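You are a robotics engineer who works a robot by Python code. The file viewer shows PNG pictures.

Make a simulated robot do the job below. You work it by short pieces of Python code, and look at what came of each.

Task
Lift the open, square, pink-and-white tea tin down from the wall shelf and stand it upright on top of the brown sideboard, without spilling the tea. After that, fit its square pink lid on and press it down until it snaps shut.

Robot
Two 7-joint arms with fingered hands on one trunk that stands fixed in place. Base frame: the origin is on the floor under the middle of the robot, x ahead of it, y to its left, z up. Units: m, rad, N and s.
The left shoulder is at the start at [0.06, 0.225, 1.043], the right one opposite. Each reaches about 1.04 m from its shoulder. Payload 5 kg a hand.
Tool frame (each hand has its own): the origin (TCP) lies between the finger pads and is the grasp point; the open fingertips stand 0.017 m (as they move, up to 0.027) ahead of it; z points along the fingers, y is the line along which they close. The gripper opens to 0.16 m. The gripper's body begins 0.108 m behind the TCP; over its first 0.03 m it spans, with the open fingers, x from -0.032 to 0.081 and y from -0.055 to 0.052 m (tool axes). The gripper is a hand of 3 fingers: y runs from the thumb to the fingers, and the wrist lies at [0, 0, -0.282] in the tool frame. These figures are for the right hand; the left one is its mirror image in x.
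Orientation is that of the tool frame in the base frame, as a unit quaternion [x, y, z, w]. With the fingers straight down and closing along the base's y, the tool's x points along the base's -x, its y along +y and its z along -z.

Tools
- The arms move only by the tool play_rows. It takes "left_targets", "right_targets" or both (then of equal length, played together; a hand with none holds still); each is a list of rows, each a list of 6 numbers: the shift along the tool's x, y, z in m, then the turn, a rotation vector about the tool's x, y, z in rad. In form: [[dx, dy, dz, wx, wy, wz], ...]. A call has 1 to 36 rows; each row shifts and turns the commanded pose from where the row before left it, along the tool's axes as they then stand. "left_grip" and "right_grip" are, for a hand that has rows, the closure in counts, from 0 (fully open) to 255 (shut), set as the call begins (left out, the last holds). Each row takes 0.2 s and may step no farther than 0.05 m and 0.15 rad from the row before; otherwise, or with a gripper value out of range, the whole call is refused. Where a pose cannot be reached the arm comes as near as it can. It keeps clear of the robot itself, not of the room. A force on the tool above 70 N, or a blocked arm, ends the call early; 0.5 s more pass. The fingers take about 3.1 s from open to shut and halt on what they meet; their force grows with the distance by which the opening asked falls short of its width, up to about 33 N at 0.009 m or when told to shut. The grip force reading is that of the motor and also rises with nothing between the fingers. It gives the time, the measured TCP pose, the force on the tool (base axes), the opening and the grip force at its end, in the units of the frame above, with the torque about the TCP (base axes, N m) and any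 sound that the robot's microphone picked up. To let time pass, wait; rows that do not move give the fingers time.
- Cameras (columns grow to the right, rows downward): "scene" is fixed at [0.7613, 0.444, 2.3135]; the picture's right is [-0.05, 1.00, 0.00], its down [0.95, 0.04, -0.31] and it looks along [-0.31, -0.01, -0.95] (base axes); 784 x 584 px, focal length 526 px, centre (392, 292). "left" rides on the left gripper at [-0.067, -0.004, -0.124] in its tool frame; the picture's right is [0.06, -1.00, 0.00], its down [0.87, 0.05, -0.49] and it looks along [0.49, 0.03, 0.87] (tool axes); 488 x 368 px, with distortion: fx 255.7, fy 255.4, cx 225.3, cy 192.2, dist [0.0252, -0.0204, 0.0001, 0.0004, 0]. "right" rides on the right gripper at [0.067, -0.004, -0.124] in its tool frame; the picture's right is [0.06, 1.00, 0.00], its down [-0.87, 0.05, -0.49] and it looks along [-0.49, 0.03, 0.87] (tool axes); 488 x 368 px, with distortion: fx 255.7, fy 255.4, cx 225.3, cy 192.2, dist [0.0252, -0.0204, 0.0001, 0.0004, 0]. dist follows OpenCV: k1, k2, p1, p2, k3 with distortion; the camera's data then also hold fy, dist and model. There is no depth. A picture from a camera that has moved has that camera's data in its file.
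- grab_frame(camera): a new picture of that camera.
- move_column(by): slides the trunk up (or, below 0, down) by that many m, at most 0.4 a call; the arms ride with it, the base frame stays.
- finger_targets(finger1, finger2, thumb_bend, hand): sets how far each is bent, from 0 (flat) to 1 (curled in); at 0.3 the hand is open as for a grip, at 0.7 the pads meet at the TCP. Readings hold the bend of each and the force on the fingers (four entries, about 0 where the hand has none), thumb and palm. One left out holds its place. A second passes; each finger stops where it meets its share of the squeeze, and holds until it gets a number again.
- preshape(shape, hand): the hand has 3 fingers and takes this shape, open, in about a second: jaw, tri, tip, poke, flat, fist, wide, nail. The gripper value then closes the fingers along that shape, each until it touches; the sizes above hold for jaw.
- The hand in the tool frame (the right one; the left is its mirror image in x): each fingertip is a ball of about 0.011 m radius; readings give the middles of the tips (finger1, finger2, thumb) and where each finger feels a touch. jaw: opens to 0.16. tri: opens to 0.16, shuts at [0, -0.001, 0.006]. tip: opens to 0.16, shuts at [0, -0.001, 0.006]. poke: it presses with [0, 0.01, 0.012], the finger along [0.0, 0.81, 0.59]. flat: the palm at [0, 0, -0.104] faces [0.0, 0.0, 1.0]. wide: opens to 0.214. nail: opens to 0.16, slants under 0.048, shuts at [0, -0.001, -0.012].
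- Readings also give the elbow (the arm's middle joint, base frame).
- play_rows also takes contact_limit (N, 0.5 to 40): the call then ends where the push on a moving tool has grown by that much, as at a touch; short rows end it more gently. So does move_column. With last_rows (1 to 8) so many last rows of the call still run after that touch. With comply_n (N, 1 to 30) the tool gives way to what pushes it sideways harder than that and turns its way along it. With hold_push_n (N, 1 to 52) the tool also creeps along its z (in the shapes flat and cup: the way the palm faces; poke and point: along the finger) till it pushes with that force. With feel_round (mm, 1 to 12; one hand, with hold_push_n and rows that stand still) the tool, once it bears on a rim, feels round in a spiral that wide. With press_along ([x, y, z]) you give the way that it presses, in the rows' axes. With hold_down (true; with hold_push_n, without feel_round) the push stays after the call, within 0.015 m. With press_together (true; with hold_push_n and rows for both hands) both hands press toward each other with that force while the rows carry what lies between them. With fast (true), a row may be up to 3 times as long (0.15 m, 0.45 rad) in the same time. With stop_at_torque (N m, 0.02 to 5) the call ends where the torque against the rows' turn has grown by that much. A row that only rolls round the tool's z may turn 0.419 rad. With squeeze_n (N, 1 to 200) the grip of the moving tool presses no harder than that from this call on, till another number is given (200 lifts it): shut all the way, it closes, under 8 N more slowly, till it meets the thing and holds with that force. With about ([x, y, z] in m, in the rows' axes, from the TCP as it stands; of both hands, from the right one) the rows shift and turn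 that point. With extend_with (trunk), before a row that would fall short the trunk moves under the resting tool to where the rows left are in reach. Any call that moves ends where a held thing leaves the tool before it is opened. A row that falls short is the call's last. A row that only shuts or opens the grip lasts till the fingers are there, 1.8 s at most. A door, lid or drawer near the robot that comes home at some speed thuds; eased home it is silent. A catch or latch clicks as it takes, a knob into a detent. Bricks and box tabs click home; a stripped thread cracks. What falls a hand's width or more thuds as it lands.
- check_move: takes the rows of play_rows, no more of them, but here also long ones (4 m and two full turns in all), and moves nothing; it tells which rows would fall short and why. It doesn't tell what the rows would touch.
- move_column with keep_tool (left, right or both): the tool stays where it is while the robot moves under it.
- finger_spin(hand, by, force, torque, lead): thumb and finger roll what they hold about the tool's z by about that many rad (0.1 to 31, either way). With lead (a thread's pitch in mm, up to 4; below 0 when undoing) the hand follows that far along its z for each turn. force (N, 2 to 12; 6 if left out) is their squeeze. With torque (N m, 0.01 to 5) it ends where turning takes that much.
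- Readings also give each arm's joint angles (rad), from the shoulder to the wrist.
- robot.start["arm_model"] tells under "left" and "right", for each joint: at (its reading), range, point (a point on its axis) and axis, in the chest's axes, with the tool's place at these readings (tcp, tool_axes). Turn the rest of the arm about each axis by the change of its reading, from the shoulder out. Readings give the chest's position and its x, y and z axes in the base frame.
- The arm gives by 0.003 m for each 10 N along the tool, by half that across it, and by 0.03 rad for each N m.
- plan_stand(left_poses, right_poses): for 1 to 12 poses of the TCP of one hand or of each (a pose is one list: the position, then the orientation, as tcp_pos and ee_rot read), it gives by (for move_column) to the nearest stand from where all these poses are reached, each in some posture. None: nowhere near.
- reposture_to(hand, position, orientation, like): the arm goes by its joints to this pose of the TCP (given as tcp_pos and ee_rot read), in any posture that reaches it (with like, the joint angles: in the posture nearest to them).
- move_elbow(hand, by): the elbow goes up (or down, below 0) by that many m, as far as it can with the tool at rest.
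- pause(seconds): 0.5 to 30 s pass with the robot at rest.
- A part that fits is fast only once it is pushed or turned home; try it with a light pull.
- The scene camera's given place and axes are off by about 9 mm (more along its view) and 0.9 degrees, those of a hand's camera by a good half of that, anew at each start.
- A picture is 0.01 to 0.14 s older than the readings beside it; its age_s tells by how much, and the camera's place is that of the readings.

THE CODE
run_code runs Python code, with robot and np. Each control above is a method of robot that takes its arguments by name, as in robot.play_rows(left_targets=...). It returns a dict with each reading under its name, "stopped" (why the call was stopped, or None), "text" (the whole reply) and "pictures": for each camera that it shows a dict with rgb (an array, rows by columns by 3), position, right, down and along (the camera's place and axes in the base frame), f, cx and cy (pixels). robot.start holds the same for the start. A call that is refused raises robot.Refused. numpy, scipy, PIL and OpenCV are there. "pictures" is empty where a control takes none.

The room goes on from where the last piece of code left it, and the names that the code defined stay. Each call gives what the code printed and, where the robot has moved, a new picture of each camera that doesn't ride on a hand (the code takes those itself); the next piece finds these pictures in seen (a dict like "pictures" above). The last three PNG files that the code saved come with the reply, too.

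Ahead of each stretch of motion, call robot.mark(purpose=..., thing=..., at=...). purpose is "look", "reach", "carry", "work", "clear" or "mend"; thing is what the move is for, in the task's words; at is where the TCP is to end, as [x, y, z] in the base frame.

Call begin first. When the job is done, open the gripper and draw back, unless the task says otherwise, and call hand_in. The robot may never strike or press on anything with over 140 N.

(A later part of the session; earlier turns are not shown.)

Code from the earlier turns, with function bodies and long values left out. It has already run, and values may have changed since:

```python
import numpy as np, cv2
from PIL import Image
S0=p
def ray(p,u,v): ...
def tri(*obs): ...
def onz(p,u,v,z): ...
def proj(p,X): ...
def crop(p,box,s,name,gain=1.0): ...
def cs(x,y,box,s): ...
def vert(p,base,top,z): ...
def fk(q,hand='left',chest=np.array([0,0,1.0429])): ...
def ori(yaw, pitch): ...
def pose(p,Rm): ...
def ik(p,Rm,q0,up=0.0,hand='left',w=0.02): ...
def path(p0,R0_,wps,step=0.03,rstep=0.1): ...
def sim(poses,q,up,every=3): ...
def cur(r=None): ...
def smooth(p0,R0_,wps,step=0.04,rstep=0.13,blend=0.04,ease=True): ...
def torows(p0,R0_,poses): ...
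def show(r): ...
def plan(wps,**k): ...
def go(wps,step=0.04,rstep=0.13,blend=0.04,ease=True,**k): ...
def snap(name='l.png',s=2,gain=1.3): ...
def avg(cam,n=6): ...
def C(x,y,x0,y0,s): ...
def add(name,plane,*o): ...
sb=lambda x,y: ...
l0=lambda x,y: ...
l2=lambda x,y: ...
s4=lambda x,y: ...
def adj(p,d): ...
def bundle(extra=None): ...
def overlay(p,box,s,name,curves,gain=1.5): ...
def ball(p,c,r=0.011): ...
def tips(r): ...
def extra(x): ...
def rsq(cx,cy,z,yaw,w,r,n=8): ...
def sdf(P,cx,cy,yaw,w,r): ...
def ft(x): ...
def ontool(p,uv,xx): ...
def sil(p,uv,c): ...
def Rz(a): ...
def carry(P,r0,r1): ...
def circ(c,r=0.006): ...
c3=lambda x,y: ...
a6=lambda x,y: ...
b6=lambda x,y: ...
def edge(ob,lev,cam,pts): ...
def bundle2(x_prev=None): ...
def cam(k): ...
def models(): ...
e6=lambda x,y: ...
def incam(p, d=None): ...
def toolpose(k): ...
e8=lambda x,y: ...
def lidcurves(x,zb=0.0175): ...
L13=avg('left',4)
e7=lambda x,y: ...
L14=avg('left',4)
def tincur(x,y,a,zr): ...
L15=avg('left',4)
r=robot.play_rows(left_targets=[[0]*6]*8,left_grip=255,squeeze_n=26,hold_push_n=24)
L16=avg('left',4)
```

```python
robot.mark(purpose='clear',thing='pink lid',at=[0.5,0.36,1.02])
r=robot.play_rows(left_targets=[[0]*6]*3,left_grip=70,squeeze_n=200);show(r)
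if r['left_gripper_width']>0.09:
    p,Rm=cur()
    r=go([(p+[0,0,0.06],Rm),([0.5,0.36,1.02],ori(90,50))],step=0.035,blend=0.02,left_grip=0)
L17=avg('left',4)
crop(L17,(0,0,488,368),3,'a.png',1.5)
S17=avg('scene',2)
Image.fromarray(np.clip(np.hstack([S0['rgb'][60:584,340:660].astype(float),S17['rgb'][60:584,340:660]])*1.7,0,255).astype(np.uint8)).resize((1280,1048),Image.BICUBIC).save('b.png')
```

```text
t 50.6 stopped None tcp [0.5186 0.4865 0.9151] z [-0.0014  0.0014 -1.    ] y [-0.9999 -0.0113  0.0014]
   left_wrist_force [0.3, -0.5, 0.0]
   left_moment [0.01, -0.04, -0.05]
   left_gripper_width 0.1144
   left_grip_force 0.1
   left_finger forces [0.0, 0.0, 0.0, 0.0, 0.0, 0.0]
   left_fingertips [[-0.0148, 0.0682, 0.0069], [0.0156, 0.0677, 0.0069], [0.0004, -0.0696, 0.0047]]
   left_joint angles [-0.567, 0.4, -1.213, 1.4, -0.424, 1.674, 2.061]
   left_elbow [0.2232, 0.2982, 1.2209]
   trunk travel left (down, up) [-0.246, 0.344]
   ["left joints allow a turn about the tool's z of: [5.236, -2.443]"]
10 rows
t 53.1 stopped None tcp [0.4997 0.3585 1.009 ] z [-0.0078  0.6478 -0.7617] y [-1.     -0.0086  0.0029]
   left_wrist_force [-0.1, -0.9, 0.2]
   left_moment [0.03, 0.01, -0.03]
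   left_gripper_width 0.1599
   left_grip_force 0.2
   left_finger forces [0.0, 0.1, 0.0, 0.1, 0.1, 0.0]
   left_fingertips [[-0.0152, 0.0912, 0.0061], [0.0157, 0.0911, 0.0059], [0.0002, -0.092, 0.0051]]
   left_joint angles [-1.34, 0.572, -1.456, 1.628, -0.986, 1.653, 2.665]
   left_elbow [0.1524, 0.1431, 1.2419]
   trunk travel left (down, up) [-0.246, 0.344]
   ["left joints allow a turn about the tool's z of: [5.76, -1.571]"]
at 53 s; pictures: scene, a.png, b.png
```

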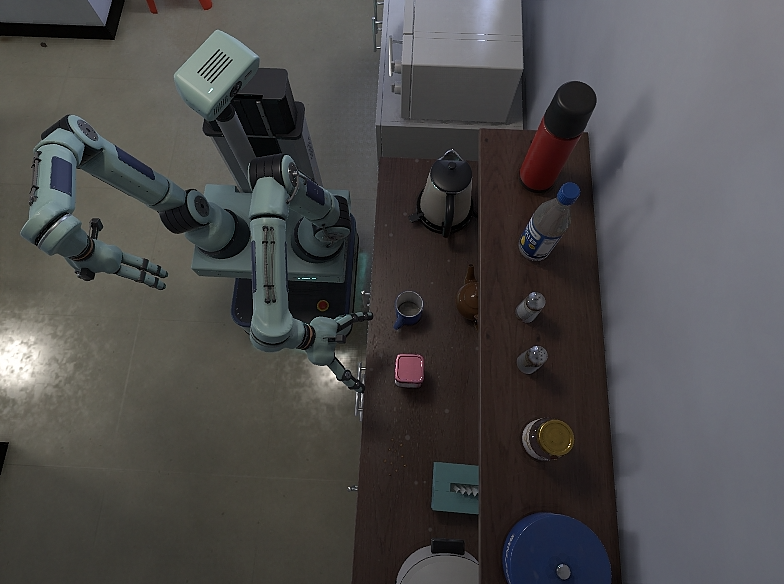

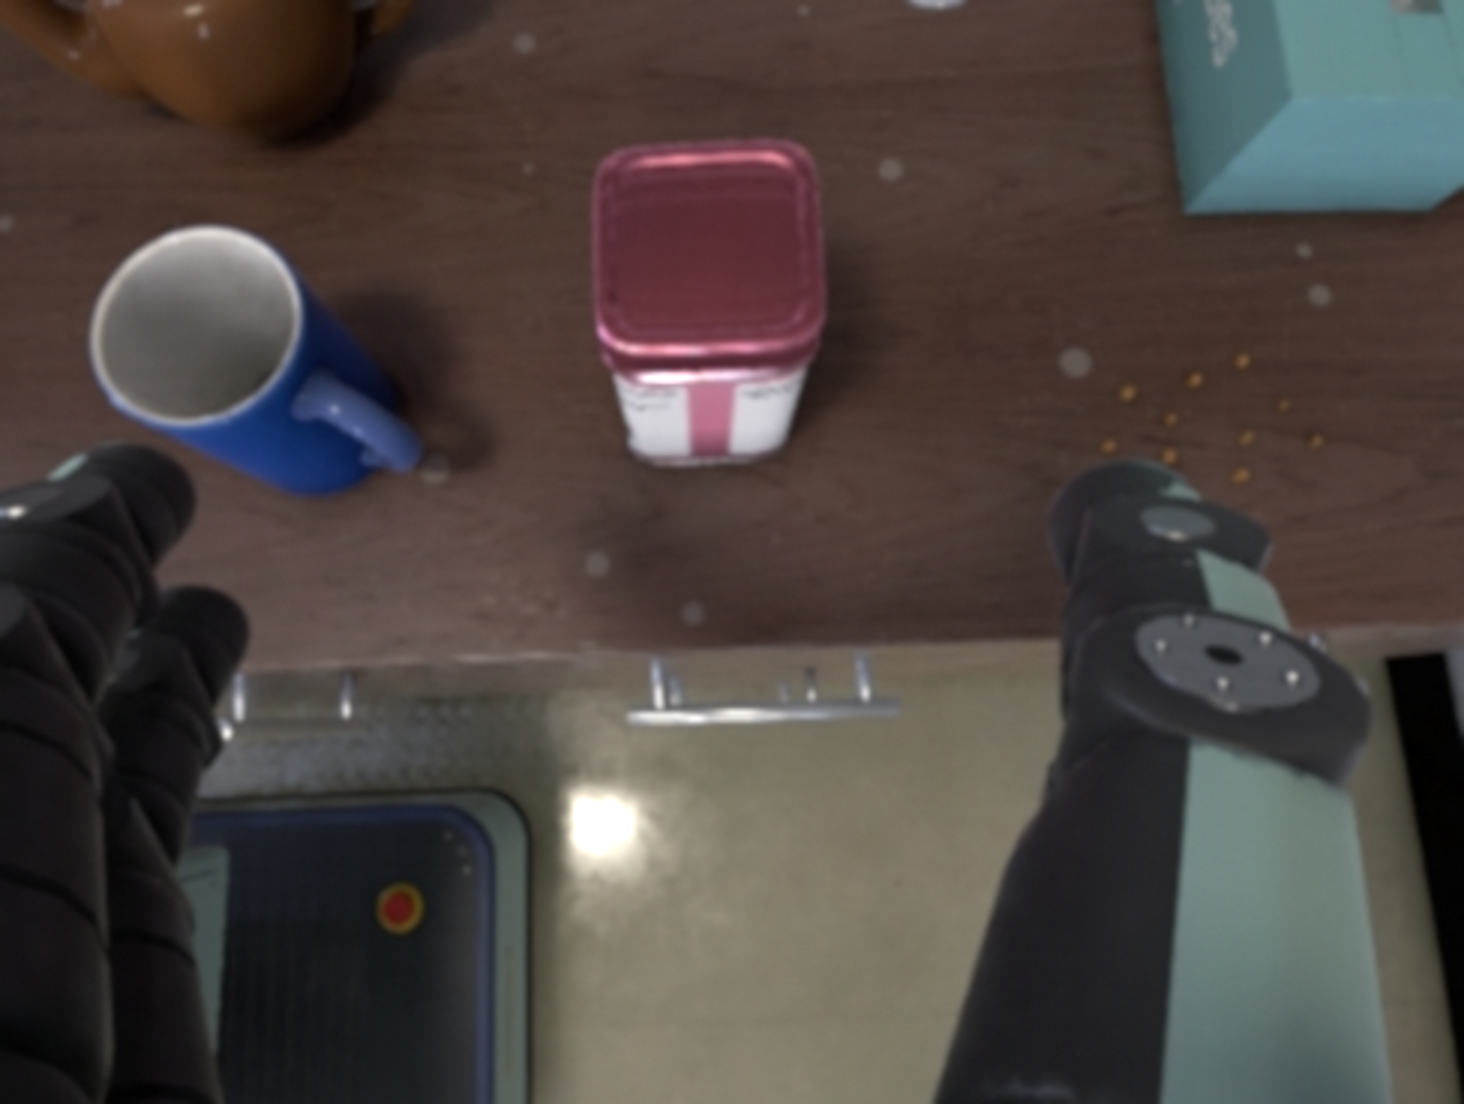

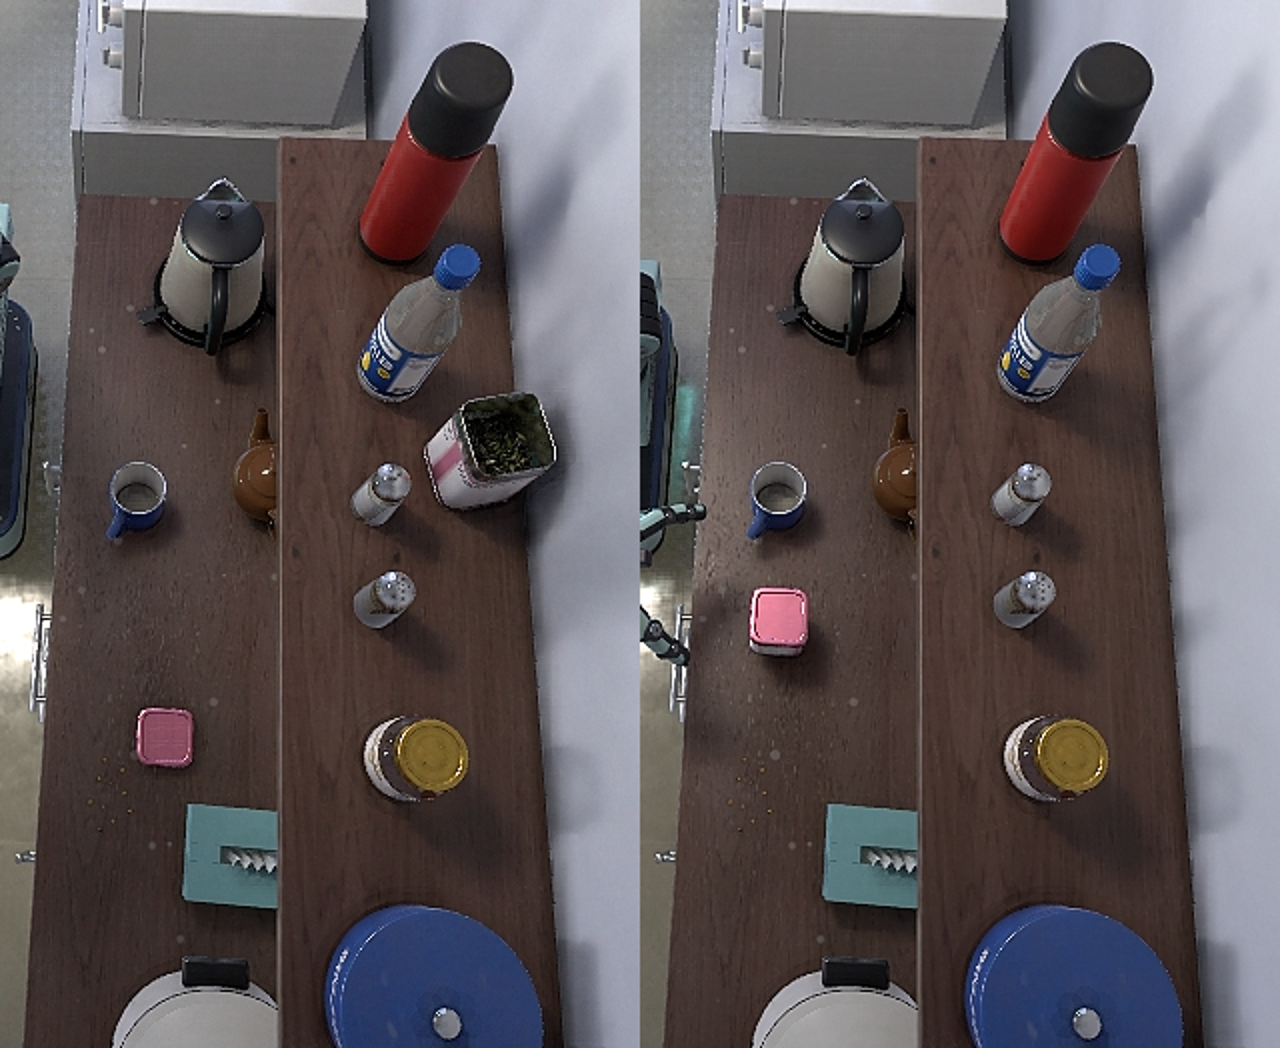

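Request:
hand_in()

```text
Handed in.
```

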